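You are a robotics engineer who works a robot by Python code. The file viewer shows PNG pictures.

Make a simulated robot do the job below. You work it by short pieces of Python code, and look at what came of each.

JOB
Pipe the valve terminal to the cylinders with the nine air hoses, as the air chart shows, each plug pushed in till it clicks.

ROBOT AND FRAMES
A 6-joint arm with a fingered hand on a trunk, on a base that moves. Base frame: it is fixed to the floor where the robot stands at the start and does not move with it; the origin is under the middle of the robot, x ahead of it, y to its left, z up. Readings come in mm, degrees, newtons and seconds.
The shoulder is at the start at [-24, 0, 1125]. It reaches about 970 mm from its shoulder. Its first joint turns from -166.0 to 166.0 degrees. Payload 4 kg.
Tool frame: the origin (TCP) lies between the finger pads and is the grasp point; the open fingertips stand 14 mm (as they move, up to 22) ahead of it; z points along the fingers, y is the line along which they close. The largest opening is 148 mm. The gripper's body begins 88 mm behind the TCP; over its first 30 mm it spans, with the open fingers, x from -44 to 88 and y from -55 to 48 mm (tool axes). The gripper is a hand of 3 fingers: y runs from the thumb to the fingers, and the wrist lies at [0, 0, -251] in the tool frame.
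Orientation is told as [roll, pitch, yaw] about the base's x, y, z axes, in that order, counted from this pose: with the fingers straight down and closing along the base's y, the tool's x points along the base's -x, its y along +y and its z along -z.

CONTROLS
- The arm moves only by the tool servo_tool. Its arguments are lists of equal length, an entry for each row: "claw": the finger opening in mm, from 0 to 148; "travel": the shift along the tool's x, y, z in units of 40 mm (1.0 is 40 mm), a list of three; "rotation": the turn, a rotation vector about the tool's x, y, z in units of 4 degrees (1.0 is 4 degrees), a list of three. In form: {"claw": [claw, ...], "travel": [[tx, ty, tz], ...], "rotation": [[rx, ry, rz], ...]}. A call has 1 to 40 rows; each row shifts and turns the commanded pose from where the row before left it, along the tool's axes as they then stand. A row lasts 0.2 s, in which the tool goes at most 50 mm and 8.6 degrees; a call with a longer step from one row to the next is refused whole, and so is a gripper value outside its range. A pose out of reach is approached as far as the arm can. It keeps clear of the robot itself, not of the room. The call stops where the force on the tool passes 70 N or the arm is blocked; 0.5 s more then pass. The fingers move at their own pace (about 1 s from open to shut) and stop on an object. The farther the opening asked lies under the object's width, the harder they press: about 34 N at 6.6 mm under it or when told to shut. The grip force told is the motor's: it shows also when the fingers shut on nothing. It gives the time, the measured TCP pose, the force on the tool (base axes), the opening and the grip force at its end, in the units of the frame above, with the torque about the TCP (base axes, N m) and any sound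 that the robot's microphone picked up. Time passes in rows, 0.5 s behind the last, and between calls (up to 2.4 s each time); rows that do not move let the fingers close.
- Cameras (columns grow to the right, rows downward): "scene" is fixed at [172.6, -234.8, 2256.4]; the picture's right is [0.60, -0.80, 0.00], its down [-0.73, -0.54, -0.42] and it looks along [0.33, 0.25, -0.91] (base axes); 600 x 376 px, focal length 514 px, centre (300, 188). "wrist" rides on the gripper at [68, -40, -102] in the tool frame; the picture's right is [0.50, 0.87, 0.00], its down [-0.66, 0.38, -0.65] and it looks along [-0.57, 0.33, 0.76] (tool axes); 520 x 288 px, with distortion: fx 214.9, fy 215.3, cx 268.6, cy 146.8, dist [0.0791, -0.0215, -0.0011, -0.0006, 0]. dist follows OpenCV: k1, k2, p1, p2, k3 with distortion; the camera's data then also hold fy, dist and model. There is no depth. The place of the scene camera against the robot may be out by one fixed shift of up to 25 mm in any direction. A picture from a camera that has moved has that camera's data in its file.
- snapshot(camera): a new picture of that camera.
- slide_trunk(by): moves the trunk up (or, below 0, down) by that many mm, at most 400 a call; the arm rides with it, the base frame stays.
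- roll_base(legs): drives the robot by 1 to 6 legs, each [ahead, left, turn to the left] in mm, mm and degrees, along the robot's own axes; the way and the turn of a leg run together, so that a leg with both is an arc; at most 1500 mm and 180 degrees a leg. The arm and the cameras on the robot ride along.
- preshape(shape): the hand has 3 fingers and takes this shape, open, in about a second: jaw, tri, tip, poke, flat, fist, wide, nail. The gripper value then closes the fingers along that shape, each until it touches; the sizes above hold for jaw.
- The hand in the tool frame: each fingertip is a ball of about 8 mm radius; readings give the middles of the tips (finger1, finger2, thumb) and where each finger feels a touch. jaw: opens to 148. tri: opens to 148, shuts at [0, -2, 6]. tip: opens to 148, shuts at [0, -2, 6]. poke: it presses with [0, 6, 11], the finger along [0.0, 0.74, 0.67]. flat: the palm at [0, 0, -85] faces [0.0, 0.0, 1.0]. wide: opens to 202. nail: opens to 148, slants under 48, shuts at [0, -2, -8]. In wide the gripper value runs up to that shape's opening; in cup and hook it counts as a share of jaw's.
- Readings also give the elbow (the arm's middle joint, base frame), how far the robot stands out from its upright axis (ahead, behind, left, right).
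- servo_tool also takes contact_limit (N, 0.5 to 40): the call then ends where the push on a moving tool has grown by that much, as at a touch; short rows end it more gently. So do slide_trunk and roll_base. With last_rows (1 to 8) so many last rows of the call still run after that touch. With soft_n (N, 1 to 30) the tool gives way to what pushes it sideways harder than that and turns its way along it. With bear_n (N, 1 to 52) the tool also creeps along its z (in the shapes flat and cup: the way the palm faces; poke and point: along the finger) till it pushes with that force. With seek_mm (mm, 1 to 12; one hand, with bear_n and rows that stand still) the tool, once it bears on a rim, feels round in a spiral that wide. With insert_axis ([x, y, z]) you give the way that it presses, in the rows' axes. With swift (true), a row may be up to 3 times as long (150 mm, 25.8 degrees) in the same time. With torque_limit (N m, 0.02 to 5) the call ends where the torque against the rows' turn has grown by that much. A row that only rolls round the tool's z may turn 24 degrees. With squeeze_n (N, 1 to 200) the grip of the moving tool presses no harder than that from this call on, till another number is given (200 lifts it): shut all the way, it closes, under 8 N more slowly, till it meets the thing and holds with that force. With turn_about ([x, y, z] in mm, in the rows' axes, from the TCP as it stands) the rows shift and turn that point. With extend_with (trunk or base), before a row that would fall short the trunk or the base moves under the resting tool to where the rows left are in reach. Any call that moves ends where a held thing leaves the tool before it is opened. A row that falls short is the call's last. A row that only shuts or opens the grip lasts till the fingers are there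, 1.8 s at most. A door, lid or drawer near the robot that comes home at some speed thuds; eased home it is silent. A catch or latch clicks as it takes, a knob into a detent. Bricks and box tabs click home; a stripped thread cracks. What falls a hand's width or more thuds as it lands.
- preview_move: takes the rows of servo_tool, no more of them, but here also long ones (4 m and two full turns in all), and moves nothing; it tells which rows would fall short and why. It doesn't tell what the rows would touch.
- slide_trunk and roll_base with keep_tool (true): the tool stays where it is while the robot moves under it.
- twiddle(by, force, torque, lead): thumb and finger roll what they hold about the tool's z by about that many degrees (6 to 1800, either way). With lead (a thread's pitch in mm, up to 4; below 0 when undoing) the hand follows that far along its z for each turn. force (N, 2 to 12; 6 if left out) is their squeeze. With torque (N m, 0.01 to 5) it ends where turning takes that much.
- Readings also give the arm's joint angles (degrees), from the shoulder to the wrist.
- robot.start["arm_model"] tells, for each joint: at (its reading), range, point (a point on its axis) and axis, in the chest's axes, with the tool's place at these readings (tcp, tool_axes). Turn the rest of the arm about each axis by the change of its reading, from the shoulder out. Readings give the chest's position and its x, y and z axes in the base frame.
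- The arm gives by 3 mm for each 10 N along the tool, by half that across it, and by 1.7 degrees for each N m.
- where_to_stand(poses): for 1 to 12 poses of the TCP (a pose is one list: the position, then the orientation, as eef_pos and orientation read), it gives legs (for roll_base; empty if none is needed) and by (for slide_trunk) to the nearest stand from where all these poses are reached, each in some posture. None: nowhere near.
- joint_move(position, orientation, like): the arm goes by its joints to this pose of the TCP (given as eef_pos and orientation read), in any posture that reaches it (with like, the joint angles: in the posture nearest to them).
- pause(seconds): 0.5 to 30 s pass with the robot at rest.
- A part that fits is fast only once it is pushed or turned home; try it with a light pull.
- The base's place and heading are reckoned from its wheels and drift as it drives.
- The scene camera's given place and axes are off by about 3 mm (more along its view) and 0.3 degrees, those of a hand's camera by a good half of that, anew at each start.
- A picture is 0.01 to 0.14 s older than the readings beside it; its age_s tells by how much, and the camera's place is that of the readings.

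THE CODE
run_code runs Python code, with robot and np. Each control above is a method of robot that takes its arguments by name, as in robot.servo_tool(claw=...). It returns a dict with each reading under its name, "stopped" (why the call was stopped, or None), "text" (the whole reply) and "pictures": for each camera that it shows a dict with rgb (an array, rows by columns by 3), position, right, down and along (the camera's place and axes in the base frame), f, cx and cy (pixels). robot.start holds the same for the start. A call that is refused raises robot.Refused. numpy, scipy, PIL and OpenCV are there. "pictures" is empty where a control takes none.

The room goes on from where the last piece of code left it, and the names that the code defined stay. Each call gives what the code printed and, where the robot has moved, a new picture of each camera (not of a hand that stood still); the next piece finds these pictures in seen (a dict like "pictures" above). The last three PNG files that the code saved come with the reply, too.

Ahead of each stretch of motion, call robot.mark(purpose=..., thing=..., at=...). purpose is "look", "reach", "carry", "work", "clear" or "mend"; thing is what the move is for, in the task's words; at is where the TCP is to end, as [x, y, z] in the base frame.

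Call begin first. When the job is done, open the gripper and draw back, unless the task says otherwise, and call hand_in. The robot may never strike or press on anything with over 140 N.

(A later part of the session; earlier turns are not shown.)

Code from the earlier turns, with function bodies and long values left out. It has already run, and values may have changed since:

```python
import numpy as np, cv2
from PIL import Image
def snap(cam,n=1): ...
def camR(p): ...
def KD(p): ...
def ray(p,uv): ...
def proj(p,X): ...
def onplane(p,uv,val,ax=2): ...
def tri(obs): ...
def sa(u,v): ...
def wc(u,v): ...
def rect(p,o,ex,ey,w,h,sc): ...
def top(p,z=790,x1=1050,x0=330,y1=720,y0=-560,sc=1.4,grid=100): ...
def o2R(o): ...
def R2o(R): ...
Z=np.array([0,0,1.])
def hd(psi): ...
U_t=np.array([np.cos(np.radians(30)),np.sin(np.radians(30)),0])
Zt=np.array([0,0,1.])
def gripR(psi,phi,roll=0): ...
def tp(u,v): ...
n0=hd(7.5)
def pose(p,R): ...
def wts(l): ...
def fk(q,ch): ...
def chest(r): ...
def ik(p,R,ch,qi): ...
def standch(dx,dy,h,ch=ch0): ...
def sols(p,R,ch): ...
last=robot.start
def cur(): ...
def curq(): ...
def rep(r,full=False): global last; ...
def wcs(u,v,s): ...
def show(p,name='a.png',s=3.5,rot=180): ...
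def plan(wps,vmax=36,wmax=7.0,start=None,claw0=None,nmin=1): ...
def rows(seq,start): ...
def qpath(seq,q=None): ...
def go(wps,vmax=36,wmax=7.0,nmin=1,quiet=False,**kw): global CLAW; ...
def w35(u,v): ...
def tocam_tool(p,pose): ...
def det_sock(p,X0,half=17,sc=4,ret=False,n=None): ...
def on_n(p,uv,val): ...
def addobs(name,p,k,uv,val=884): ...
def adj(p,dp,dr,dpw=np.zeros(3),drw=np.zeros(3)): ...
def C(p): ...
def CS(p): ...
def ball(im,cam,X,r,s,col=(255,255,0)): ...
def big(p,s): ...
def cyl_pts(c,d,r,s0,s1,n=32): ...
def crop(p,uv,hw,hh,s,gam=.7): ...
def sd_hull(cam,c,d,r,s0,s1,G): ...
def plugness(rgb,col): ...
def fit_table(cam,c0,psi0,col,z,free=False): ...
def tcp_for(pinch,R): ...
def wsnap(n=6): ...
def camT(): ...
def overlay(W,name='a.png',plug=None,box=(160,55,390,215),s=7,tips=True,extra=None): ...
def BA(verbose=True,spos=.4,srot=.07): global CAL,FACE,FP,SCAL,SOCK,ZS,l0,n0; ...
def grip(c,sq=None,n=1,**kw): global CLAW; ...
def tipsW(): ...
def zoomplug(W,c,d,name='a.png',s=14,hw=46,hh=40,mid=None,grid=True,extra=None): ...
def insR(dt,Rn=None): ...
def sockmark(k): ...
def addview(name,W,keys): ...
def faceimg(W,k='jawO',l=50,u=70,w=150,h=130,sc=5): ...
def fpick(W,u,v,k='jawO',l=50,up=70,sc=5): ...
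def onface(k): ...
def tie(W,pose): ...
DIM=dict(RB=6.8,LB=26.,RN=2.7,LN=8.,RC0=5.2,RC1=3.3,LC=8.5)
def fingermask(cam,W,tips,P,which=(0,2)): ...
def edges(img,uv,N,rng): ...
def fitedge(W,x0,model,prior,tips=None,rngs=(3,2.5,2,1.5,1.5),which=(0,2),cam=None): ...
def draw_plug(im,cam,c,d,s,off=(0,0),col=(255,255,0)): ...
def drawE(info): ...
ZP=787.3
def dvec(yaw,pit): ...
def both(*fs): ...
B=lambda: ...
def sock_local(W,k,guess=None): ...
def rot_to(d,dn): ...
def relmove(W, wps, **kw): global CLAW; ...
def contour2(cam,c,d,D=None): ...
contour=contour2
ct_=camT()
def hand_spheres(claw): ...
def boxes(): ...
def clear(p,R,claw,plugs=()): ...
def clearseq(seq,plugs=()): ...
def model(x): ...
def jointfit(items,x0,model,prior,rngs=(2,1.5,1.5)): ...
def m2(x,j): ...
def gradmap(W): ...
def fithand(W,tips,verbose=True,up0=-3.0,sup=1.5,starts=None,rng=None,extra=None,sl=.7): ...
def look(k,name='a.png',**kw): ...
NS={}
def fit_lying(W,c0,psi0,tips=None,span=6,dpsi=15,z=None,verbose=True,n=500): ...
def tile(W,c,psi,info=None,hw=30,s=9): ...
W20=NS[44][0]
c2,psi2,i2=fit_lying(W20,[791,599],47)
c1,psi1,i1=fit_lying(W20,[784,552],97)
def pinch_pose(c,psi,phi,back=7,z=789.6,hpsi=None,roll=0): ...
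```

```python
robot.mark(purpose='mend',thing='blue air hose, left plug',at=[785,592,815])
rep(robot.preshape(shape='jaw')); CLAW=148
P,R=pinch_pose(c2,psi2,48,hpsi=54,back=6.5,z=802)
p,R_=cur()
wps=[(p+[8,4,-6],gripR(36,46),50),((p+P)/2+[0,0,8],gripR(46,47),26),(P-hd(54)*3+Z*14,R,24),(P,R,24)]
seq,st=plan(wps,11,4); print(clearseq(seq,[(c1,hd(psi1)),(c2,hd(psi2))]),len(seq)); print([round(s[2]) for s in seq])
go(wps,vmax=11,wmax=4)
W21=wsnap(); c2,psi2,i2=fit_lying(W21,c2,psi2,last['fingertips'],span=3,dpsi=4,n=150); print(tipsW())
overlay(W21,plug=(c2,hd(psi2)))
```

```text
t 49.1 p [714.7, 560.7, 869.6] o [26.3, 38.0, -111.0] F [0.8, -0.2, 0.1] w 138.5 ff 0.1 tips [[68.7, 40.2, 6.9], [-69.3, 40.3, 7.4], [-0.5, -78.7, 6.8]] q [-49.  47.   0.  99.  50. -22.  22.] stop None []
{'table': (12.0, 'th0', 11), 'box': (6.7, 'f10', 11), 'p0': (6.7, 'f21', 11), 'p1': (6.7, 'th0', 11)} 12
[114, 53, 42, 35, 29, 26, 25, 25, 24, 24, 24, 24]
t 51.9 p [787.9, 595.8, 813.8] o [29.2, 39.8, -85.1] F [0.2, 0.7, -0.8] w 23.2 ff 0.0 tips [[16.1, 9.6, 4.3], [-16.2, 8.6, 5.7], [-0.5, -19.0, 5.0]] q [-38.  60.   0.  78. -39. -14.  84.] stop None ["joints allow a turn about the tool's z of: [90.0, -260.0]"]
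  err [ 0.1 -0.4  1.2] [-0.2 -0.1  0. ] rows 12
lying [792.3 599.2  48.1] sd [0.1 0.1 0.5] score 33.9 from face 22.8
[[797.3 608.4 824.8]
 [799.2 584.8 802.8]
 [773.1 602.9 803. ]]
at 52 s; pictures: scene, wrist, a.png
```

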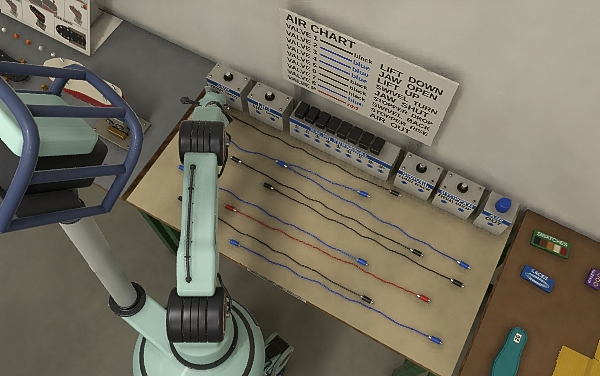

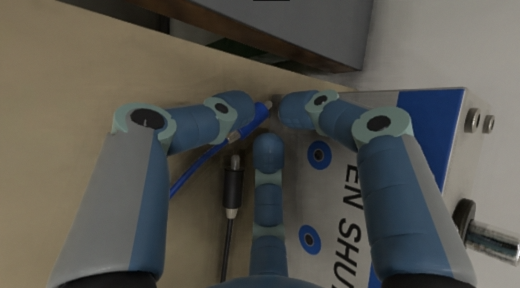

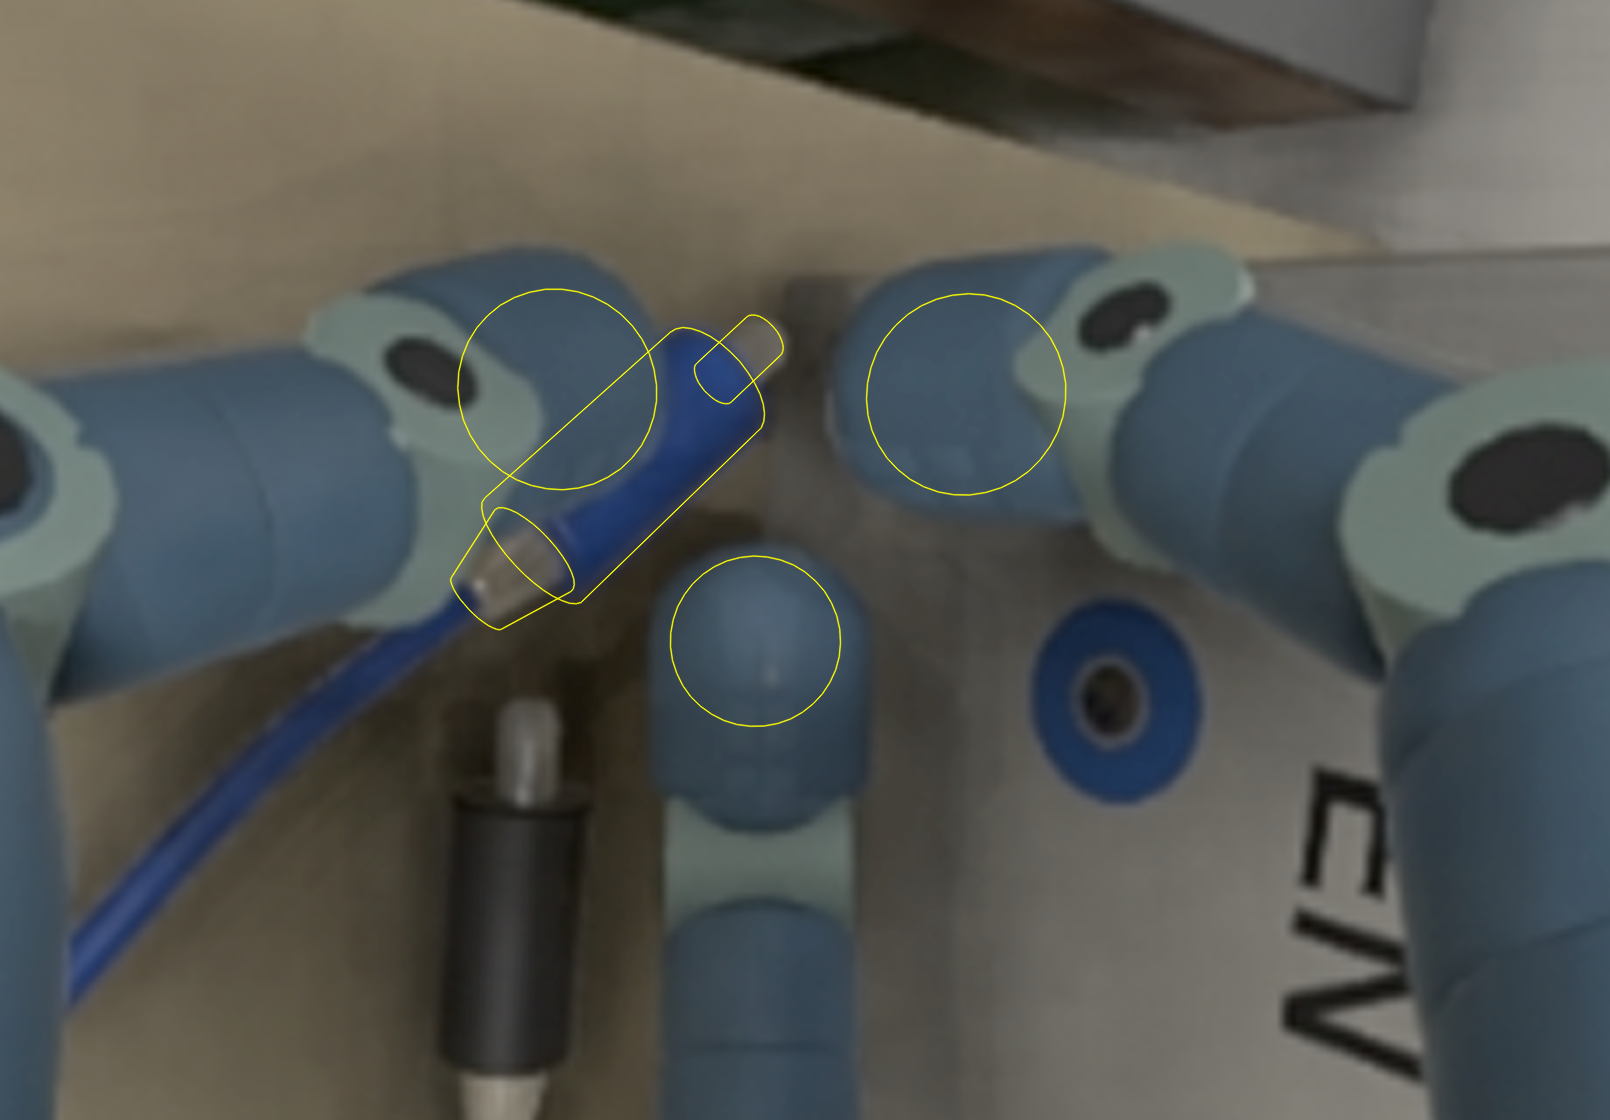

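```python
P,R=pinch_pose(c2,psi2,48,hpsi=54,back=6.5,z=787.5)
relmove(W21,[(P+Z*5,R,24),(P,R,24)],vmax=4)
print(tipsW())
grip(15,5); print(tipsW())
W22=wsnap(); H=fithand(W22,last['fingertips'],starts=[[6,0,-2.6,-6,-7],[6,0,-2.6,0,-7],[4,0,-2.6,-3,-7],[8,0,-2.6,-3,-7]],up0=-2.6,sup=.7)
zoomplug(W22,H['c'],H['d'],s=10,hw=42,hh=46,extra=drawE(H['info'])); print(H['c'],H['d'])
```

```text
t 53.6 p [787.7, 595.8, 799.7] o [28.8, 40.5, -85.2] F [-1.1, -0.3, 6.4] w 24.4 ff 0.1 tips [[17.4, 10.3, 5.8], [-17.4, 10.1, 6.3], [0.3, -17.9, 5.2]] q [-38.  62.   0.  78. -39. -15.  84.] stop None ['touch: [-, [-24.4, 9.3, 11.8], [-5.2, -19.5, 14.2]]', "joints allow a turn about the tool's z of: [90.0, -250.0]"]
[[798.4 610.1 810.9]
 [800.6 584.  787.9]
 [773.8 603.5 789.9]]
t 54.3 p [788.3, 595.2, 798.1] o [28.8, 40.5, -85.3] F [-1.1, 0.9, 2.9] w 19.5 ff 4.4 tips [[9.6, 5.2, 2.9], [-10.2, 9.3, 4.3], [-0.6, -15.1, 3.9]] q [-38.  62.   0.  77. -39. -15.  84.] stop None ['mean force: [-0.98, 0.74, 3.9]', 'touch: [-, [-8.5, 2.6, 5.4], [-4.2, -12.9, 8.8]]', "joints allow a turn about the tool's z of: [90.0, -250.0]"]
[[793.6 603.  804.3]
 [799.2 587.8 792. ]
 [776.5 600.7 789.6]]
hand fit [ahead,left,up,yaw,pitch] [ 6.6 -0.1 -2.5 -1.2  9.6] sd [0.3 0.4 0.6 0.7 0.8] score 29.6
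crop off (222, 75) scale 10
[791.3 600.1 788.4] [0.6 0.8 0. ]
at 54 s; pictures: scene, wrist, a.png
```

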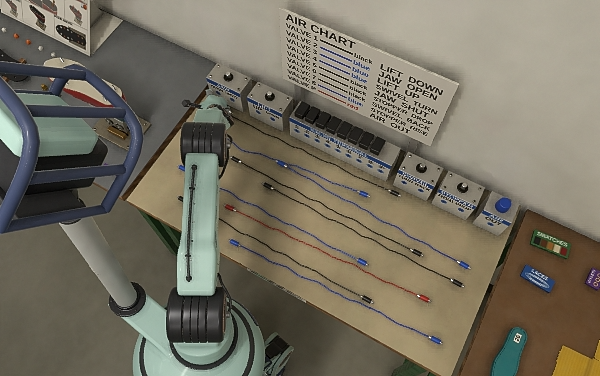

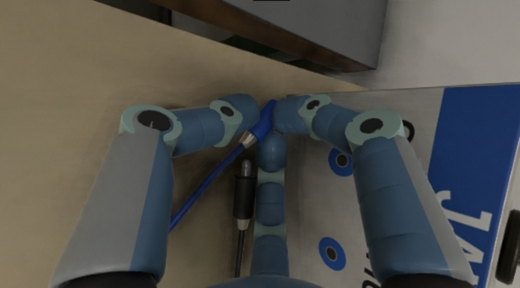

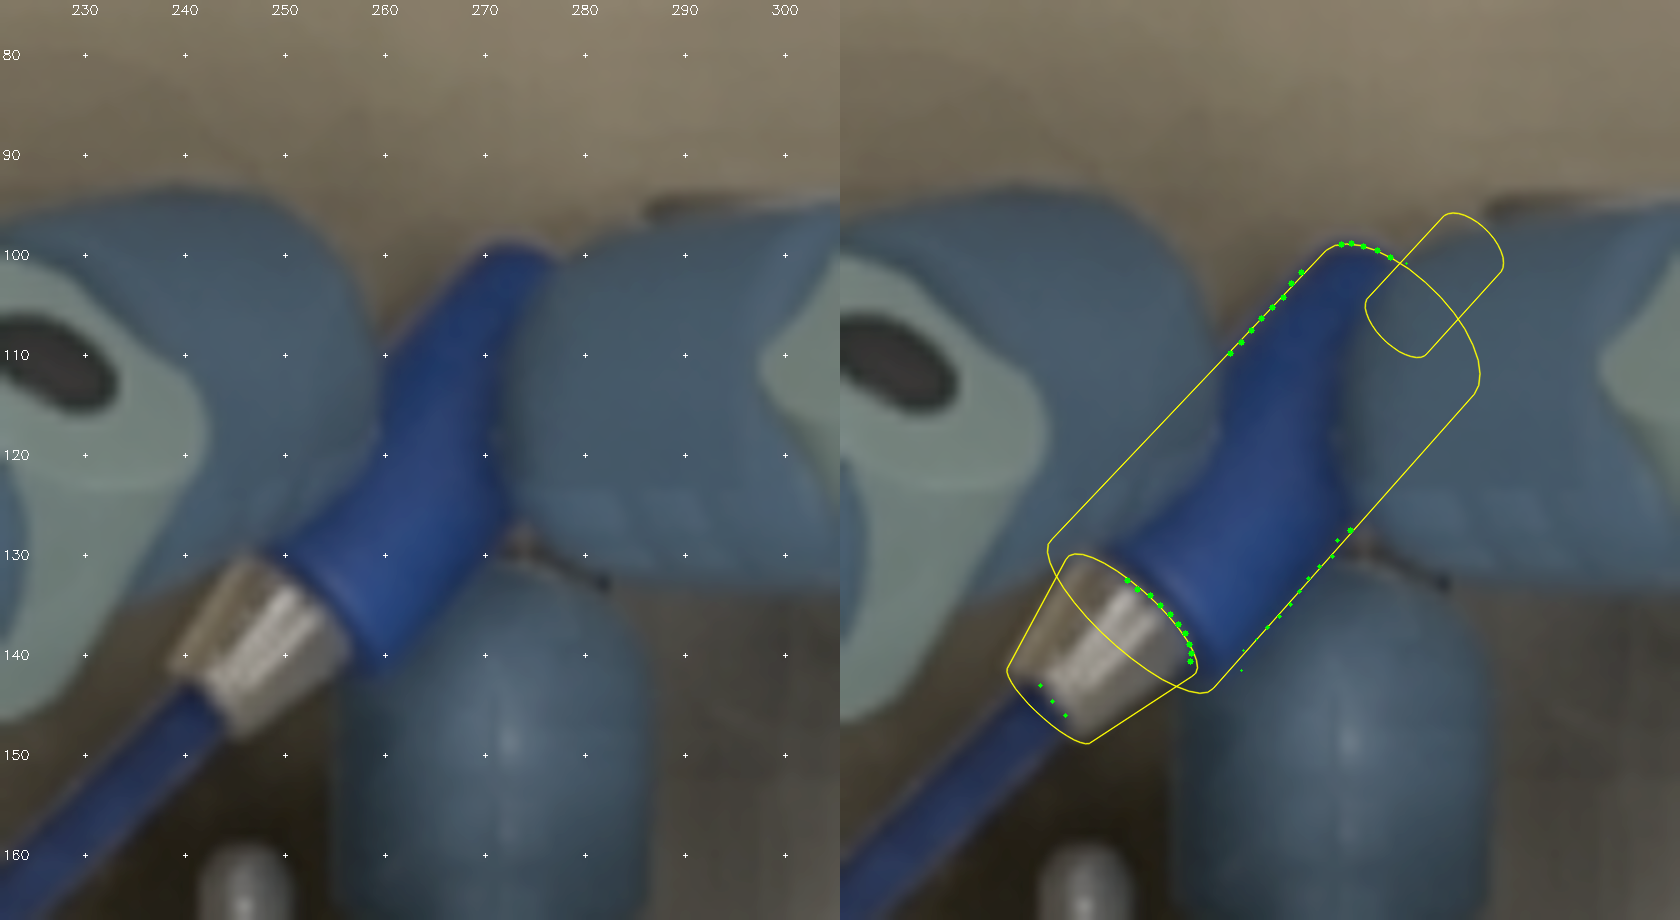

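```python
from PIL import Image
S=snap('scene',4)
Image.fromarray(top(CS(S),sc=1.2)).save('s.png') if isinstance(top(CS(S),sc=1.2),np.ndarray) else top(CS(S),sc=1.2).save('s.png')
W=wsnap()
show(W,'a.png')
```

```text
at 54 s; pictures: s.png, a.png
```

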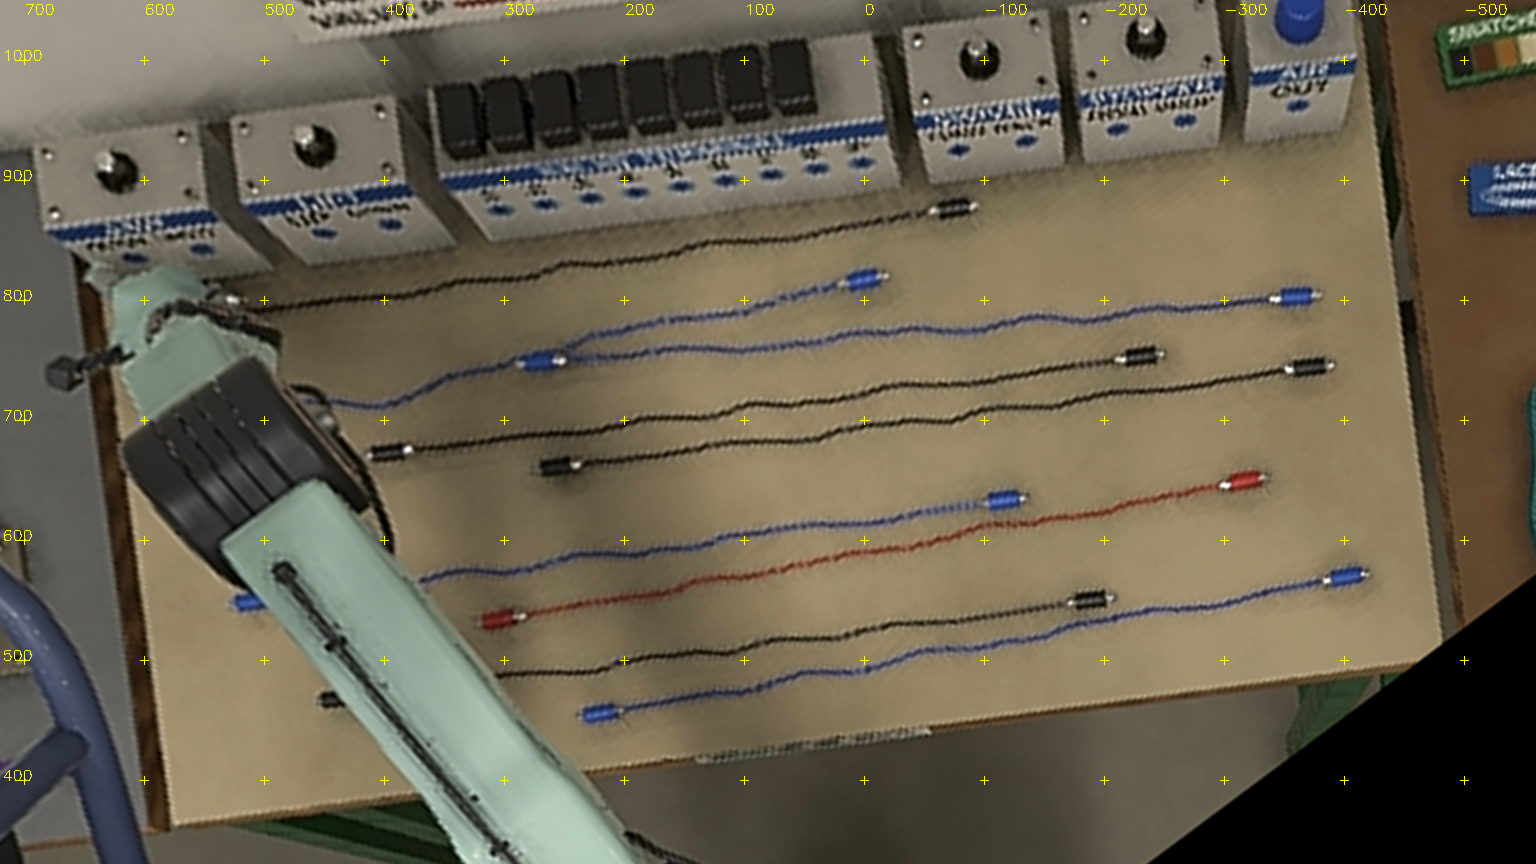

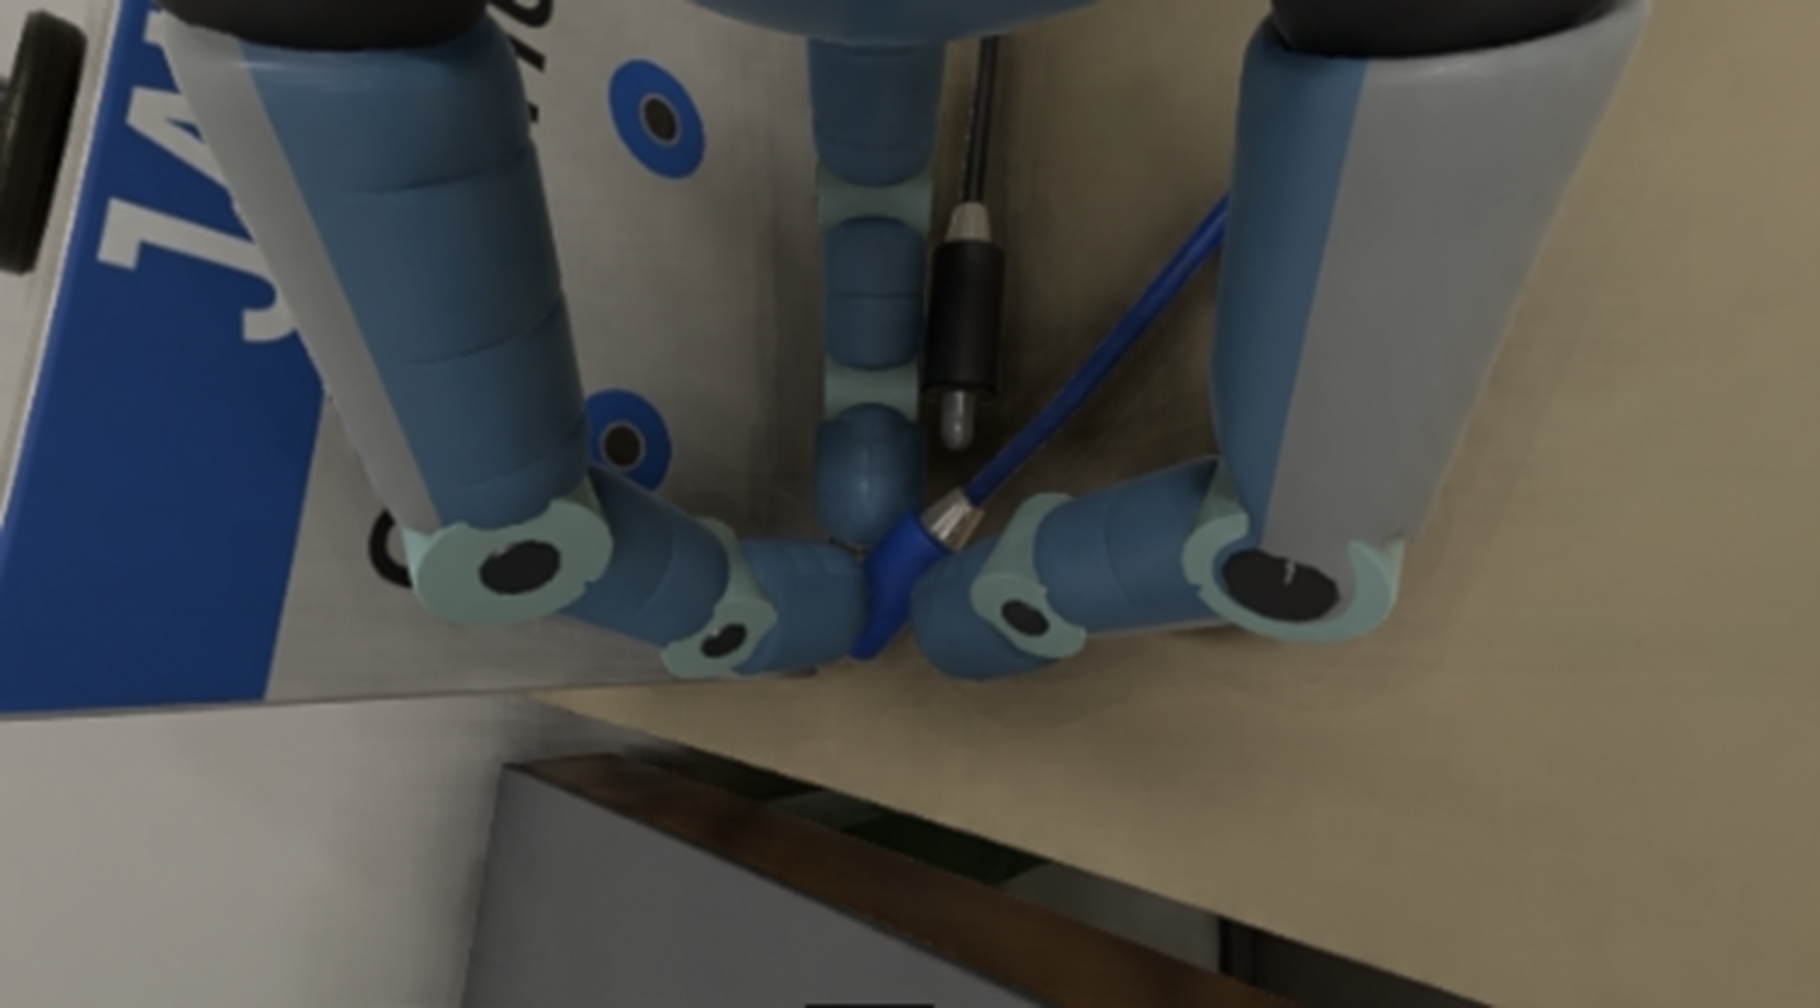

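```python
W=wsnap(8)
c1,psi1,inf=fit_lying(W,np.array([788.4,554.2]),97,None,span=3,dpsi=6)
H=fithand(W,last['fingertips'],up0=-3.5,sup=1.2)
print(H['c'],H['d'],tipsW())
Image.fromarray(np.hstack([tile(W,c1,psi1,inf,hw=40,s=9),tile(W,H['c'],np.degrees(np.arctan2(H['d'][1],H['d'][0])),H['info'],hw=40,s=9)])).save('a.png')
p,R=cur(); tp=np.array(last['fingertips']); PIN=(tp[1]+tp[2])/2; print('pinch in tool',PIN)
for hp in (66,70,74):
  for phi in (55,62,68):
    R2=gripR(hp,phi)
    for z in (807,796):
        pin=np.r_[(c1-hd(hp)*3)[:2],z]; P=pin-R2@PIN
        print(hp,phi,z,clear(P,R2,14,[(c1,hd(psi1))]),np.round(ik(P,R2,chest(last),curq())[0]))
```

```text
lying [786.4 553.7  96.2] sd [0.1 0.1 0.5] score 48.4 from face 34.6
hand fit [ahead,left,up,yaw,pitch] [ 6.7 -0.3 -2.8 -1.1  9.9] sd [0.4 0.5 0.8 0.9 1. ] score 29.4
[791.6 600.1 788.1] [0.6 0.8 0.1] [[793.6 603.  804.3]
 [799.2 587.8 792. ]
 [776.5 600.7 789.6]]
pinch in tool [-5.4 -2.9  4.1]
66 55 807 {'table': (np.float64(15.7), 'th0'), 'box': (np.float64(14.1), 'f23'), 'p0': (np.float64(4.9), 'f20')} [-30.  60.  84. -58. -32.  88.]
66 55 796 {'table': (np.float64(4.7), 'th0'), 'box': (np.float64(14.1), 'f23'), 'p0': (np.float64(-3.5), 'f21')} [-30.  61.  83. -57. -32.  87.]
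66 62 807 {'table': (np.float64(15.8), 'th0'), 'box': (np.float64(14.7), 'f23'), 'p0': (np.float64(4.8), 'f21')} [-29.  62.  85. -51. -41.  80.]
66 62 796 {'table': (np.float64(4.8), 'th0'), 'box': (np.float64(14.7), 'f23'), 'p0': (np.float64(-3.8), 'f21')} [-29.  64.  84. -51. -41.  79.]
66 68 807 {'table': (np.float64(15.4), 'th3'), 'box': (np.float64(14.9), 'f23'), 'p0': (np.float64(4.5), 'f21')} [-28.  65.  86. -47. -49.  75.]
66 68 796 {'table': (np.float64(4.4), 'th3'), 'box': (np.float64(14.9), 'f23'), 'p0': (np.float64(-4.0), 'f21')} [-28.  66.  84. -47. -49.  75.]
70 55 807 {'table': (np.float64(15.7), 'th0'), 'box': (np.float64(9.6), 'f23'), 'p0': (np.float64(5.2), 'f20')} [-29.  61.  82. -67. -33.  93.]
70 55 796 {'table': (np.float64(4.7), 'th0'), 'box': (np.float64(9.6), 'f23'), 'p0': (np.float64(-2.9), 'f20')} [-29.  62.  81. -66. -34.  92.]
70 62 807 {'table': (np.float64(15.8), 'th0'), 'box': (np.float64(10.1), 'f23'), 'p0': (np.float64(5.3), 'f21')} [-28.  63.  83. -59. -42.  84.]
70 62 796 {'table': (np.float64(4.8), 'th0'), 'box': (np.float64(10.1), 'f23'), 'p0': (np.float64(-3.1), 'f21')} [-28.  64.  82. -59. -42.  84.]
70 68 807 {'table': (np.float64(15.4), 'th3'), 'box': (np.float64(10.3), 'f23'), 'p0': (np.float64(4.9), 'f21')} [-27.  65.  83. -55. -49.  80.]
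70 68 796 {'table': (np.float64(4.4), 'th3'), 'box': (np.float64(10.3), 'f23'), 'p0': (np.float64(-3.3), 'f21')} [-27.  67.  82. -55. -49.  79.]
74 55 807 {'table': (np.float64(15.7), 'th0'), 'box': (np.float64(5.1), 'f23'), 'p0': (np.float64(5.5), 'f20')} [-28.  62.  79. -75. -35.  98.]
74 55 796 {'table': (np.float64(4.7), 'th0'), 'box': (np.float64(5.1), 'f23'), 'p0': (np.float64(-2.4), 'f20')} [-28.  63.  78. -74. -35.  97.]
74 62 807 {'table': (np.float64(15.8), 'th0'), 'box': (np.float64(5.6), 'f23'), 'p0': (np.float64(5.6), 'f20')} [-27.  64.  80. -67. -43.  89.]
74 62 796 {'table': (np.float64(4.8), 'th0'), 'box': (np.float64(5.6), 'f23'), 'p0': (np.float64(-2.3), 'f21')} [-27.  65.  79. -66. -43.  88.]
74 68 807 {'table': (np.float64(15.4), 'th3'), 'box': (np.float64(5.7), 'f23'), 'p0': (np.float64(5.4), 'f21')} [-26.  66.  80. -62. -50.  84.]
74 68 796 {'table': (np.float64(4.4), 'th3'), 'box': (np.float64(5.7), 'f23'), 'p0': (np.float64(-2.5), 'f21')} [-26.  68.  79. -62. -50.  83.]
at 54 s; pictures: a.png
```

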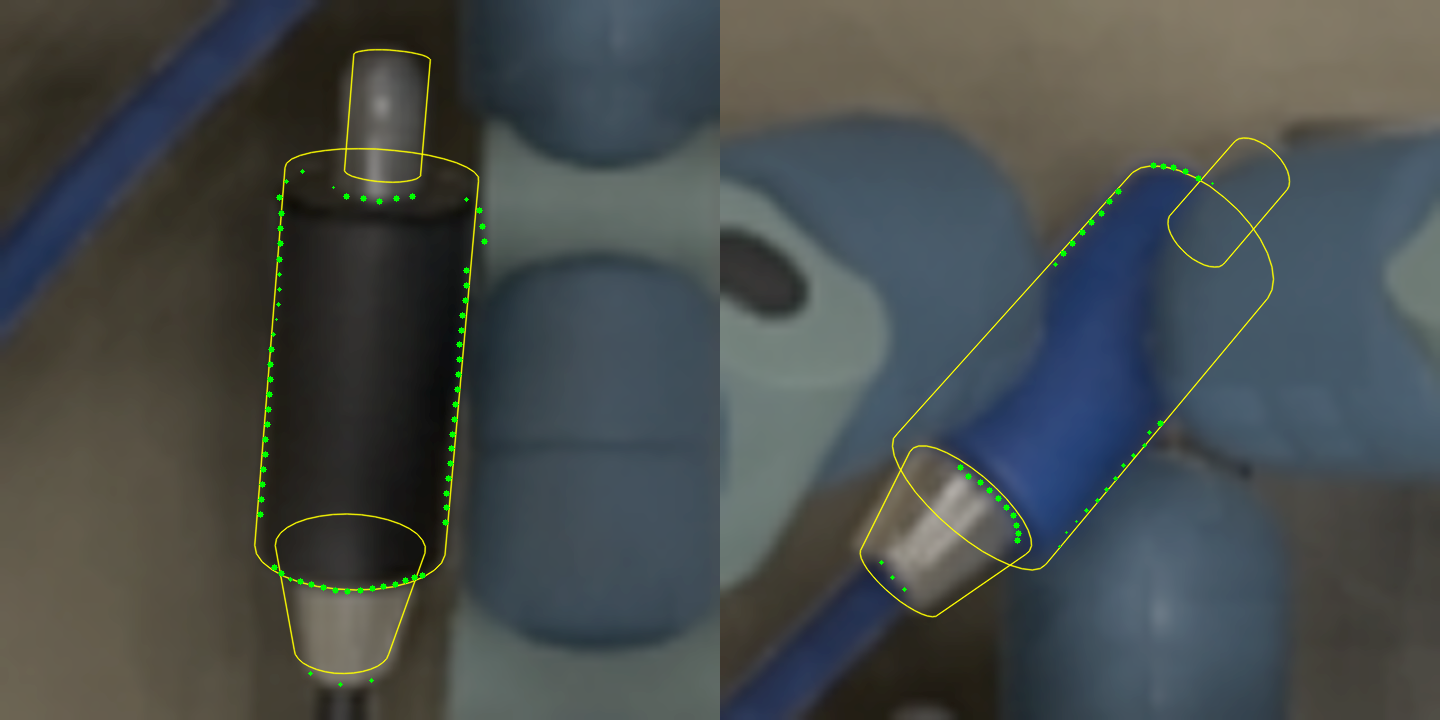

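```python
p,R=cur()
R2=gripR(71,54); pin=np.r_[(c1-hd(71)*3)[:2],809]; P2=pin-R2@PIN
wps=[(p+[-1.5,-2,9],R),(p+[-4,-8,20],gripR(56,49)),(P2,R2)]
seq,st=plan(wps,vmax=10,wmax=4); print(clearseq(seq,[(c1,hd(psi1))]),len(seq))
robot.mark(purpose='carry',thing='blue hose plug (for JAW OPEN), to be seated in the fingers',at=[float(x) for x in P2])
go(wps,vmax=10,wmax=4)
W=wsnap(8); H=fithand(W,last['fingertips'],up0=-3,sup=1.2); print(H['c'],H['d'],tipsW())
overlay(W,'a.png',plug=(H['c'],H['d']),tips=False,extra=lambda im,cam,s:draw_plug(im,cam,c1,hd(psi1),s))
```

```text
{'table': (4.3, 'f20', 0), 'box': (8.2, 'f23', 7), 'p0': (0.5, 'f21', 0)} 8
t 56.3 p [786.2, 551.7, 814.2] o [34.6, 44.1, -64.7] F [-0.4, -0.6, 0.1] w 18.2 ff 3.2 tips [[11.3, 7.2, 4.2], [-12.0, 8.8, 4.8], [0.1, -14.4, 5.2]] q [-29.  60.   0.  81. -70. -32.  96.] stop None ['touch: [-, [-9.5, 1.9, 6.0], [-4.3, -9.3, 4.7]]', "joints allow a turn about the tool's z of: [70.0, -260.0]"]
  err [ 0.9  0.5 -2.2] [-0.3 -0.2 -0.2] rows 8
hand fit [ahead,left,up,yaw,pitch] [ 6.1  0.3 -3.1 -5.5  8.9] sd [0.4 0.5 0.8 0.8 1. ] score 31.7
[788.6 557.5 804.2] [0.4 0.9 0.1] [[790.4 562.2 822.5]
 [799.2 547.5 806.6]
 [774.4 555.8 805.3]]
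at 56 s; pictures: scene, wrist, a.png
```

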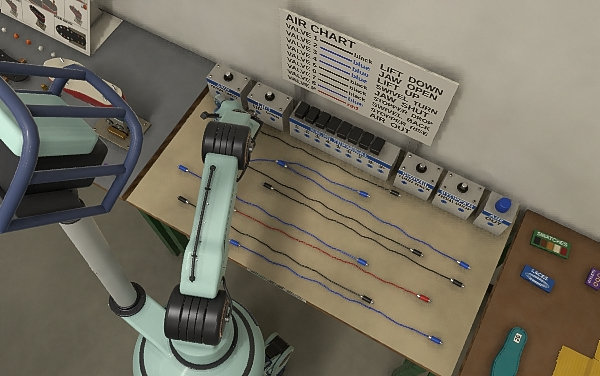

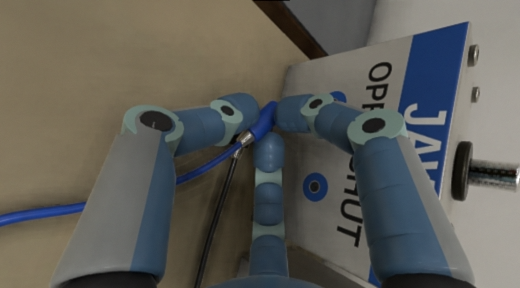

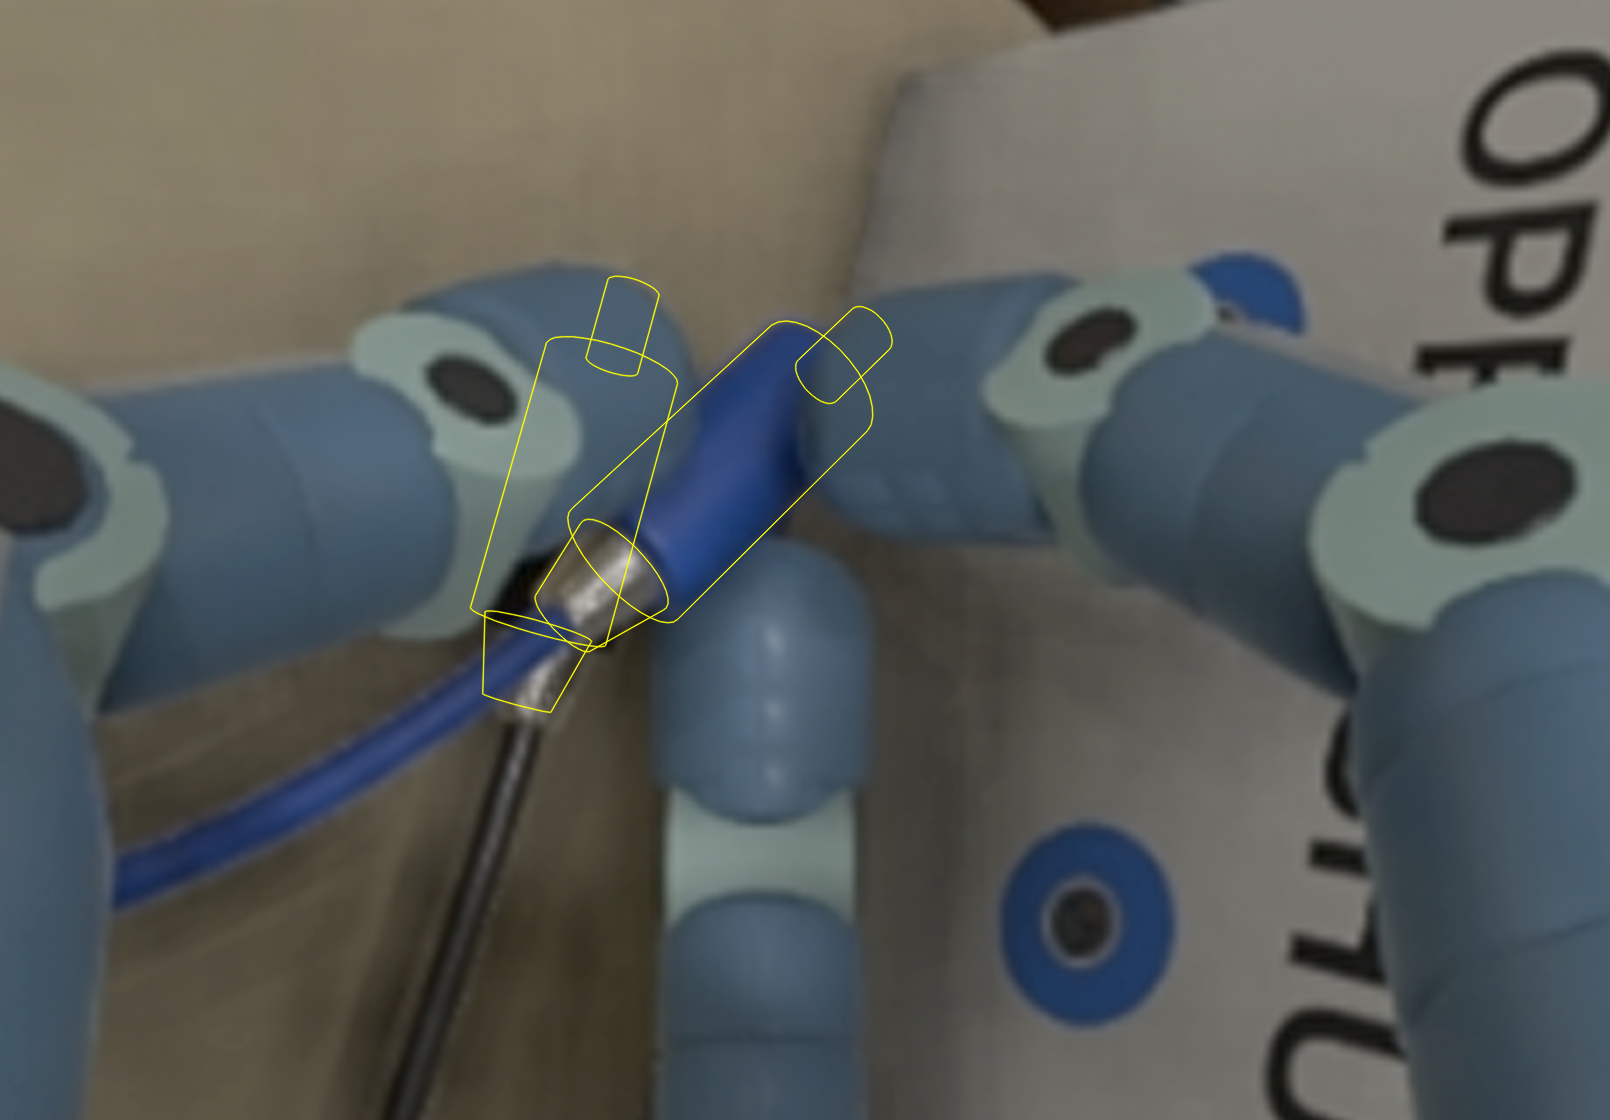

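```python
p,R=W['pose']; tp=np.array(last['fingertips']); PIN=(tp[1]+tp[2])/2; pin=p+R@PIN; print(pin)
R2=gripR(73,63); P2=pin+[-0.3,-0.8,-9]-R2@PIN
robot.mark(purpose='work',thing='blue hose plug: seat it between the three fingertips',at=[float(x) for x in P2])
relmove(W,[(P2,R2)],vmax=2.5,wmax=2.5)
W=wsnap(8); H=fithand(W,last['fingertips'],up0=1,sup=2.5); print(H['c'],H['d'],tipsW())
overlay(W,'a.png',plug=(H['c'],H['d']),tips=False,extra=lambda im,cam,s:draw_plug(im,cam,c1,hd(psi1),s))
```

```text
[786.2 551.6 806.4]
t 57.9 p [785.1, 548.5, 807.5] o [44.6, 50.4, -54.7] F [-1.0, -1.0, 4.2] w 16.4 ff 5.0 tips [[9.2, 4.4, 3.0], [-10.8, 8.7, 5.0], [0.1, -14.4, 5.2]] q [-26.  65.   0.  80. -64. -44.  86.] stop None ['touch: [[5.4, 4.2, 10.5], [-11.0, 2.5, 5.3], [-3.0, -10.8, 4.9]]', "joints allow a turn about the tool's z of: [80.0, -260.0]"]
hand fit [ahead,left,up,yaw,pitch] [ 6.9  0.2 -0.5  0.1  5.1] sd [0.5 0.6 0.9 0.8 0.9] score 28.9
[787.9 557.1 799.6] [0.3 0.9 0.2] [[786.4 555.7 815.2]
 [798.1 546.9 800.8]
 [773.5 553.4 798.8]]
at 58 s; pictures: scene, wrist, a.png
```

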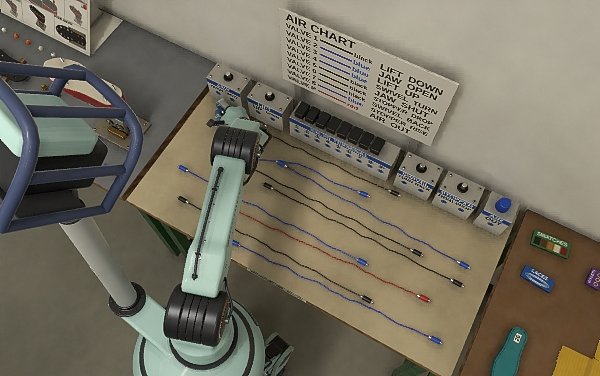

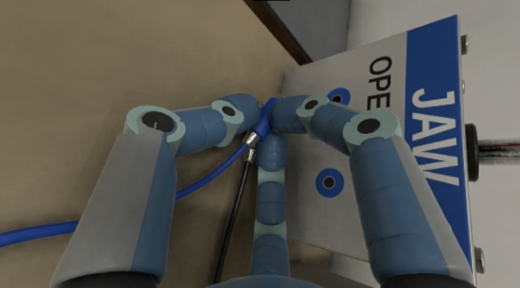

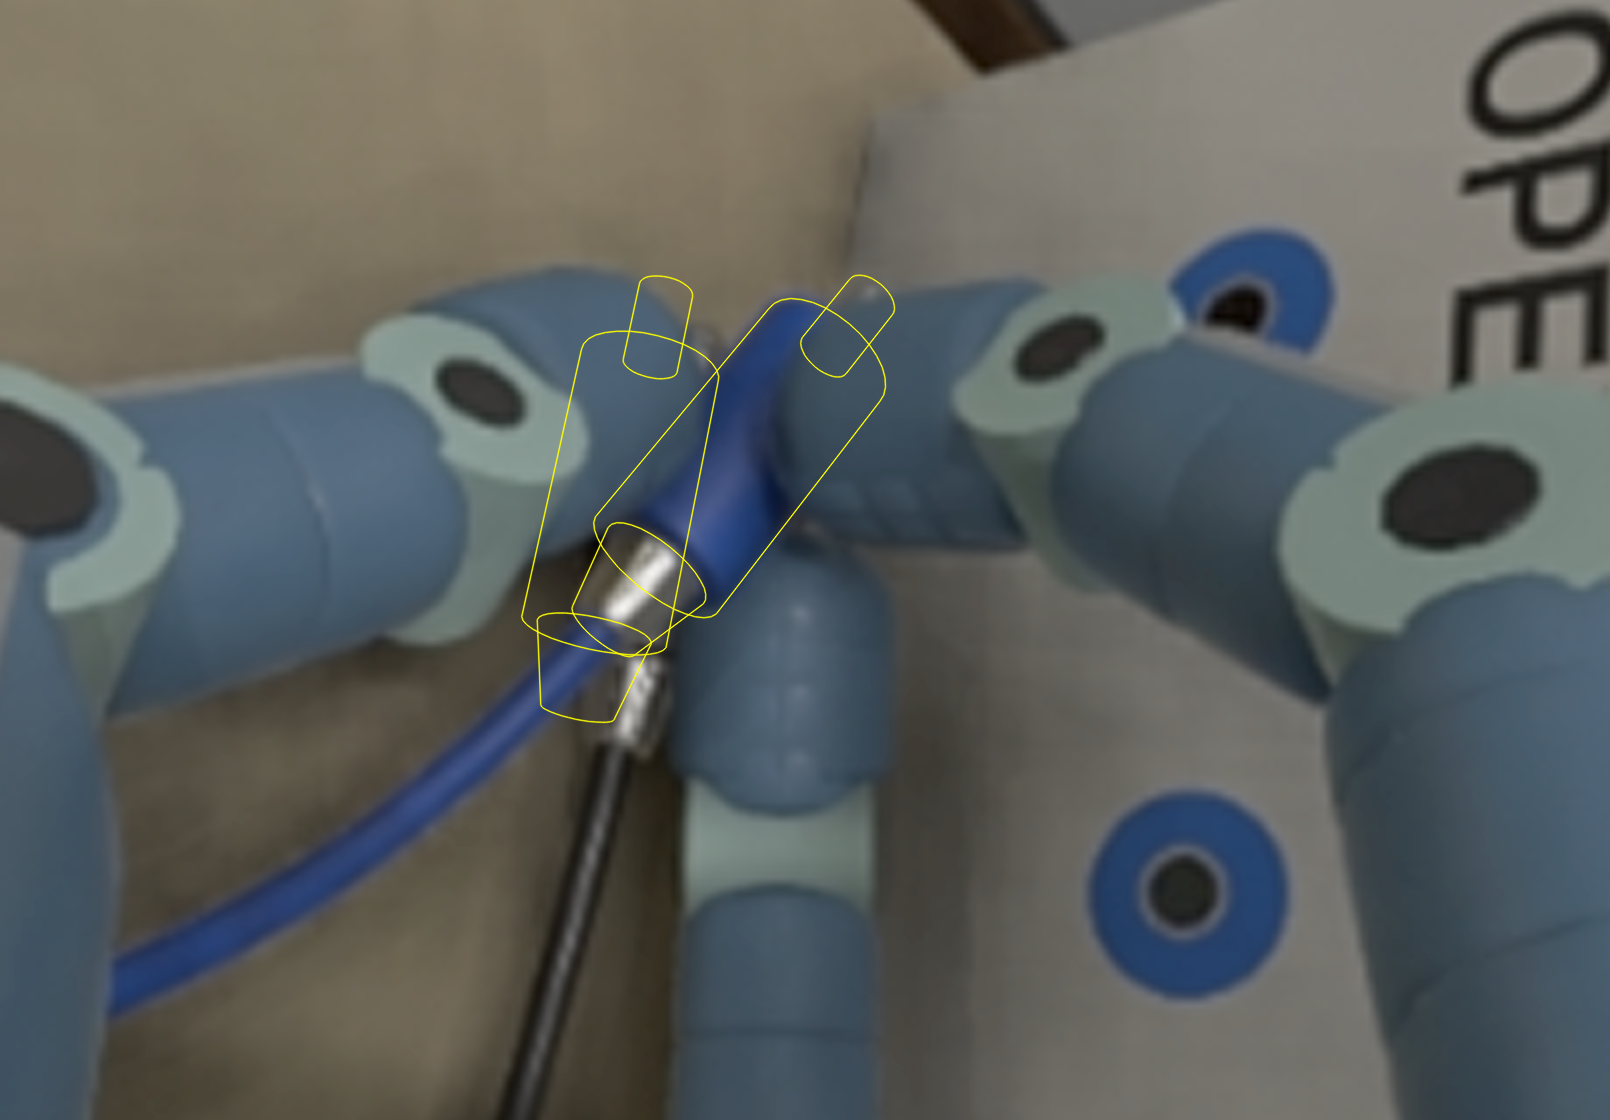

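```python
cam=C(W)
for uv in [(620/7+160-.5,748/7+55-.5),(708/7+160-.5,340/7+55-.5),(515/7+160-.5,1110/7+55-.5)]:
    print(onplane(cam,uv,787.0))
print('old collar end',c1-hd(psi1)*20.8,'old nose',c1+hd(psi1)*19)
print(clear(*W['pose'],14))
print(last['text'])
zoomplug(W,H['c'],H['d'],'a.png',s=12,hw=36,hh=50,extra=drawE(H['info']))
```

```text
[795.1 532.1 787. ]
[791.3 574.1 787. ]
[795.1 499.6 787. ]
old collar end [788.6 533.  787.3] old nose [784.3 572.6 787.3]
{'table': (np.float64(7.7), 'th1'), 'box': (np.float64(6.2), 'f23')}
time_s: 57.9
eef_pos: [785.1, 548.5, 807.5]
orientation: [44.6, 50.4, -54.7]
contact_force: [-1.0, -1.0, 4.2]
wrist_torque: [0.04, -0.02, 0.0]
gripper_width: 16.4
finger_force: 5.0
shape: jaw
fingertips: [[9.2, 4.4, 3.0], [-10.8, 8.7, 5.0], [0.1, -14.4, 5.2]]
touch: [[5.4, 4.2, 10.5], [-11.0, 2.5, 5.3], [-3.0, -10.8, 4.9]]
joint angles: [-26.5, 64.9, 0.0, 80.1, -64.3, -44.1, 86.4]
elbow: [552.6, 233.9, 1205.8]
joints allow a turn about the tool's z of: [80.0, -260.0]
trunk travel left (down, up): [-275.0, 42.0]
robot x, y, heading: [246.6, 79.3, -0.3]
stands out: [581.0, 278.0, 494.0, 260.0]
chest position: [189.9, 76.2, 1130.5]
chest axes: [[0.9913, -0.004, -0.1319], [0.0041, 1.0, 0.0002], [0.1319, -0.0007, 0.9913]]
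crop off (230, 70) scale 12
at 58 s; pictures: a.png
```

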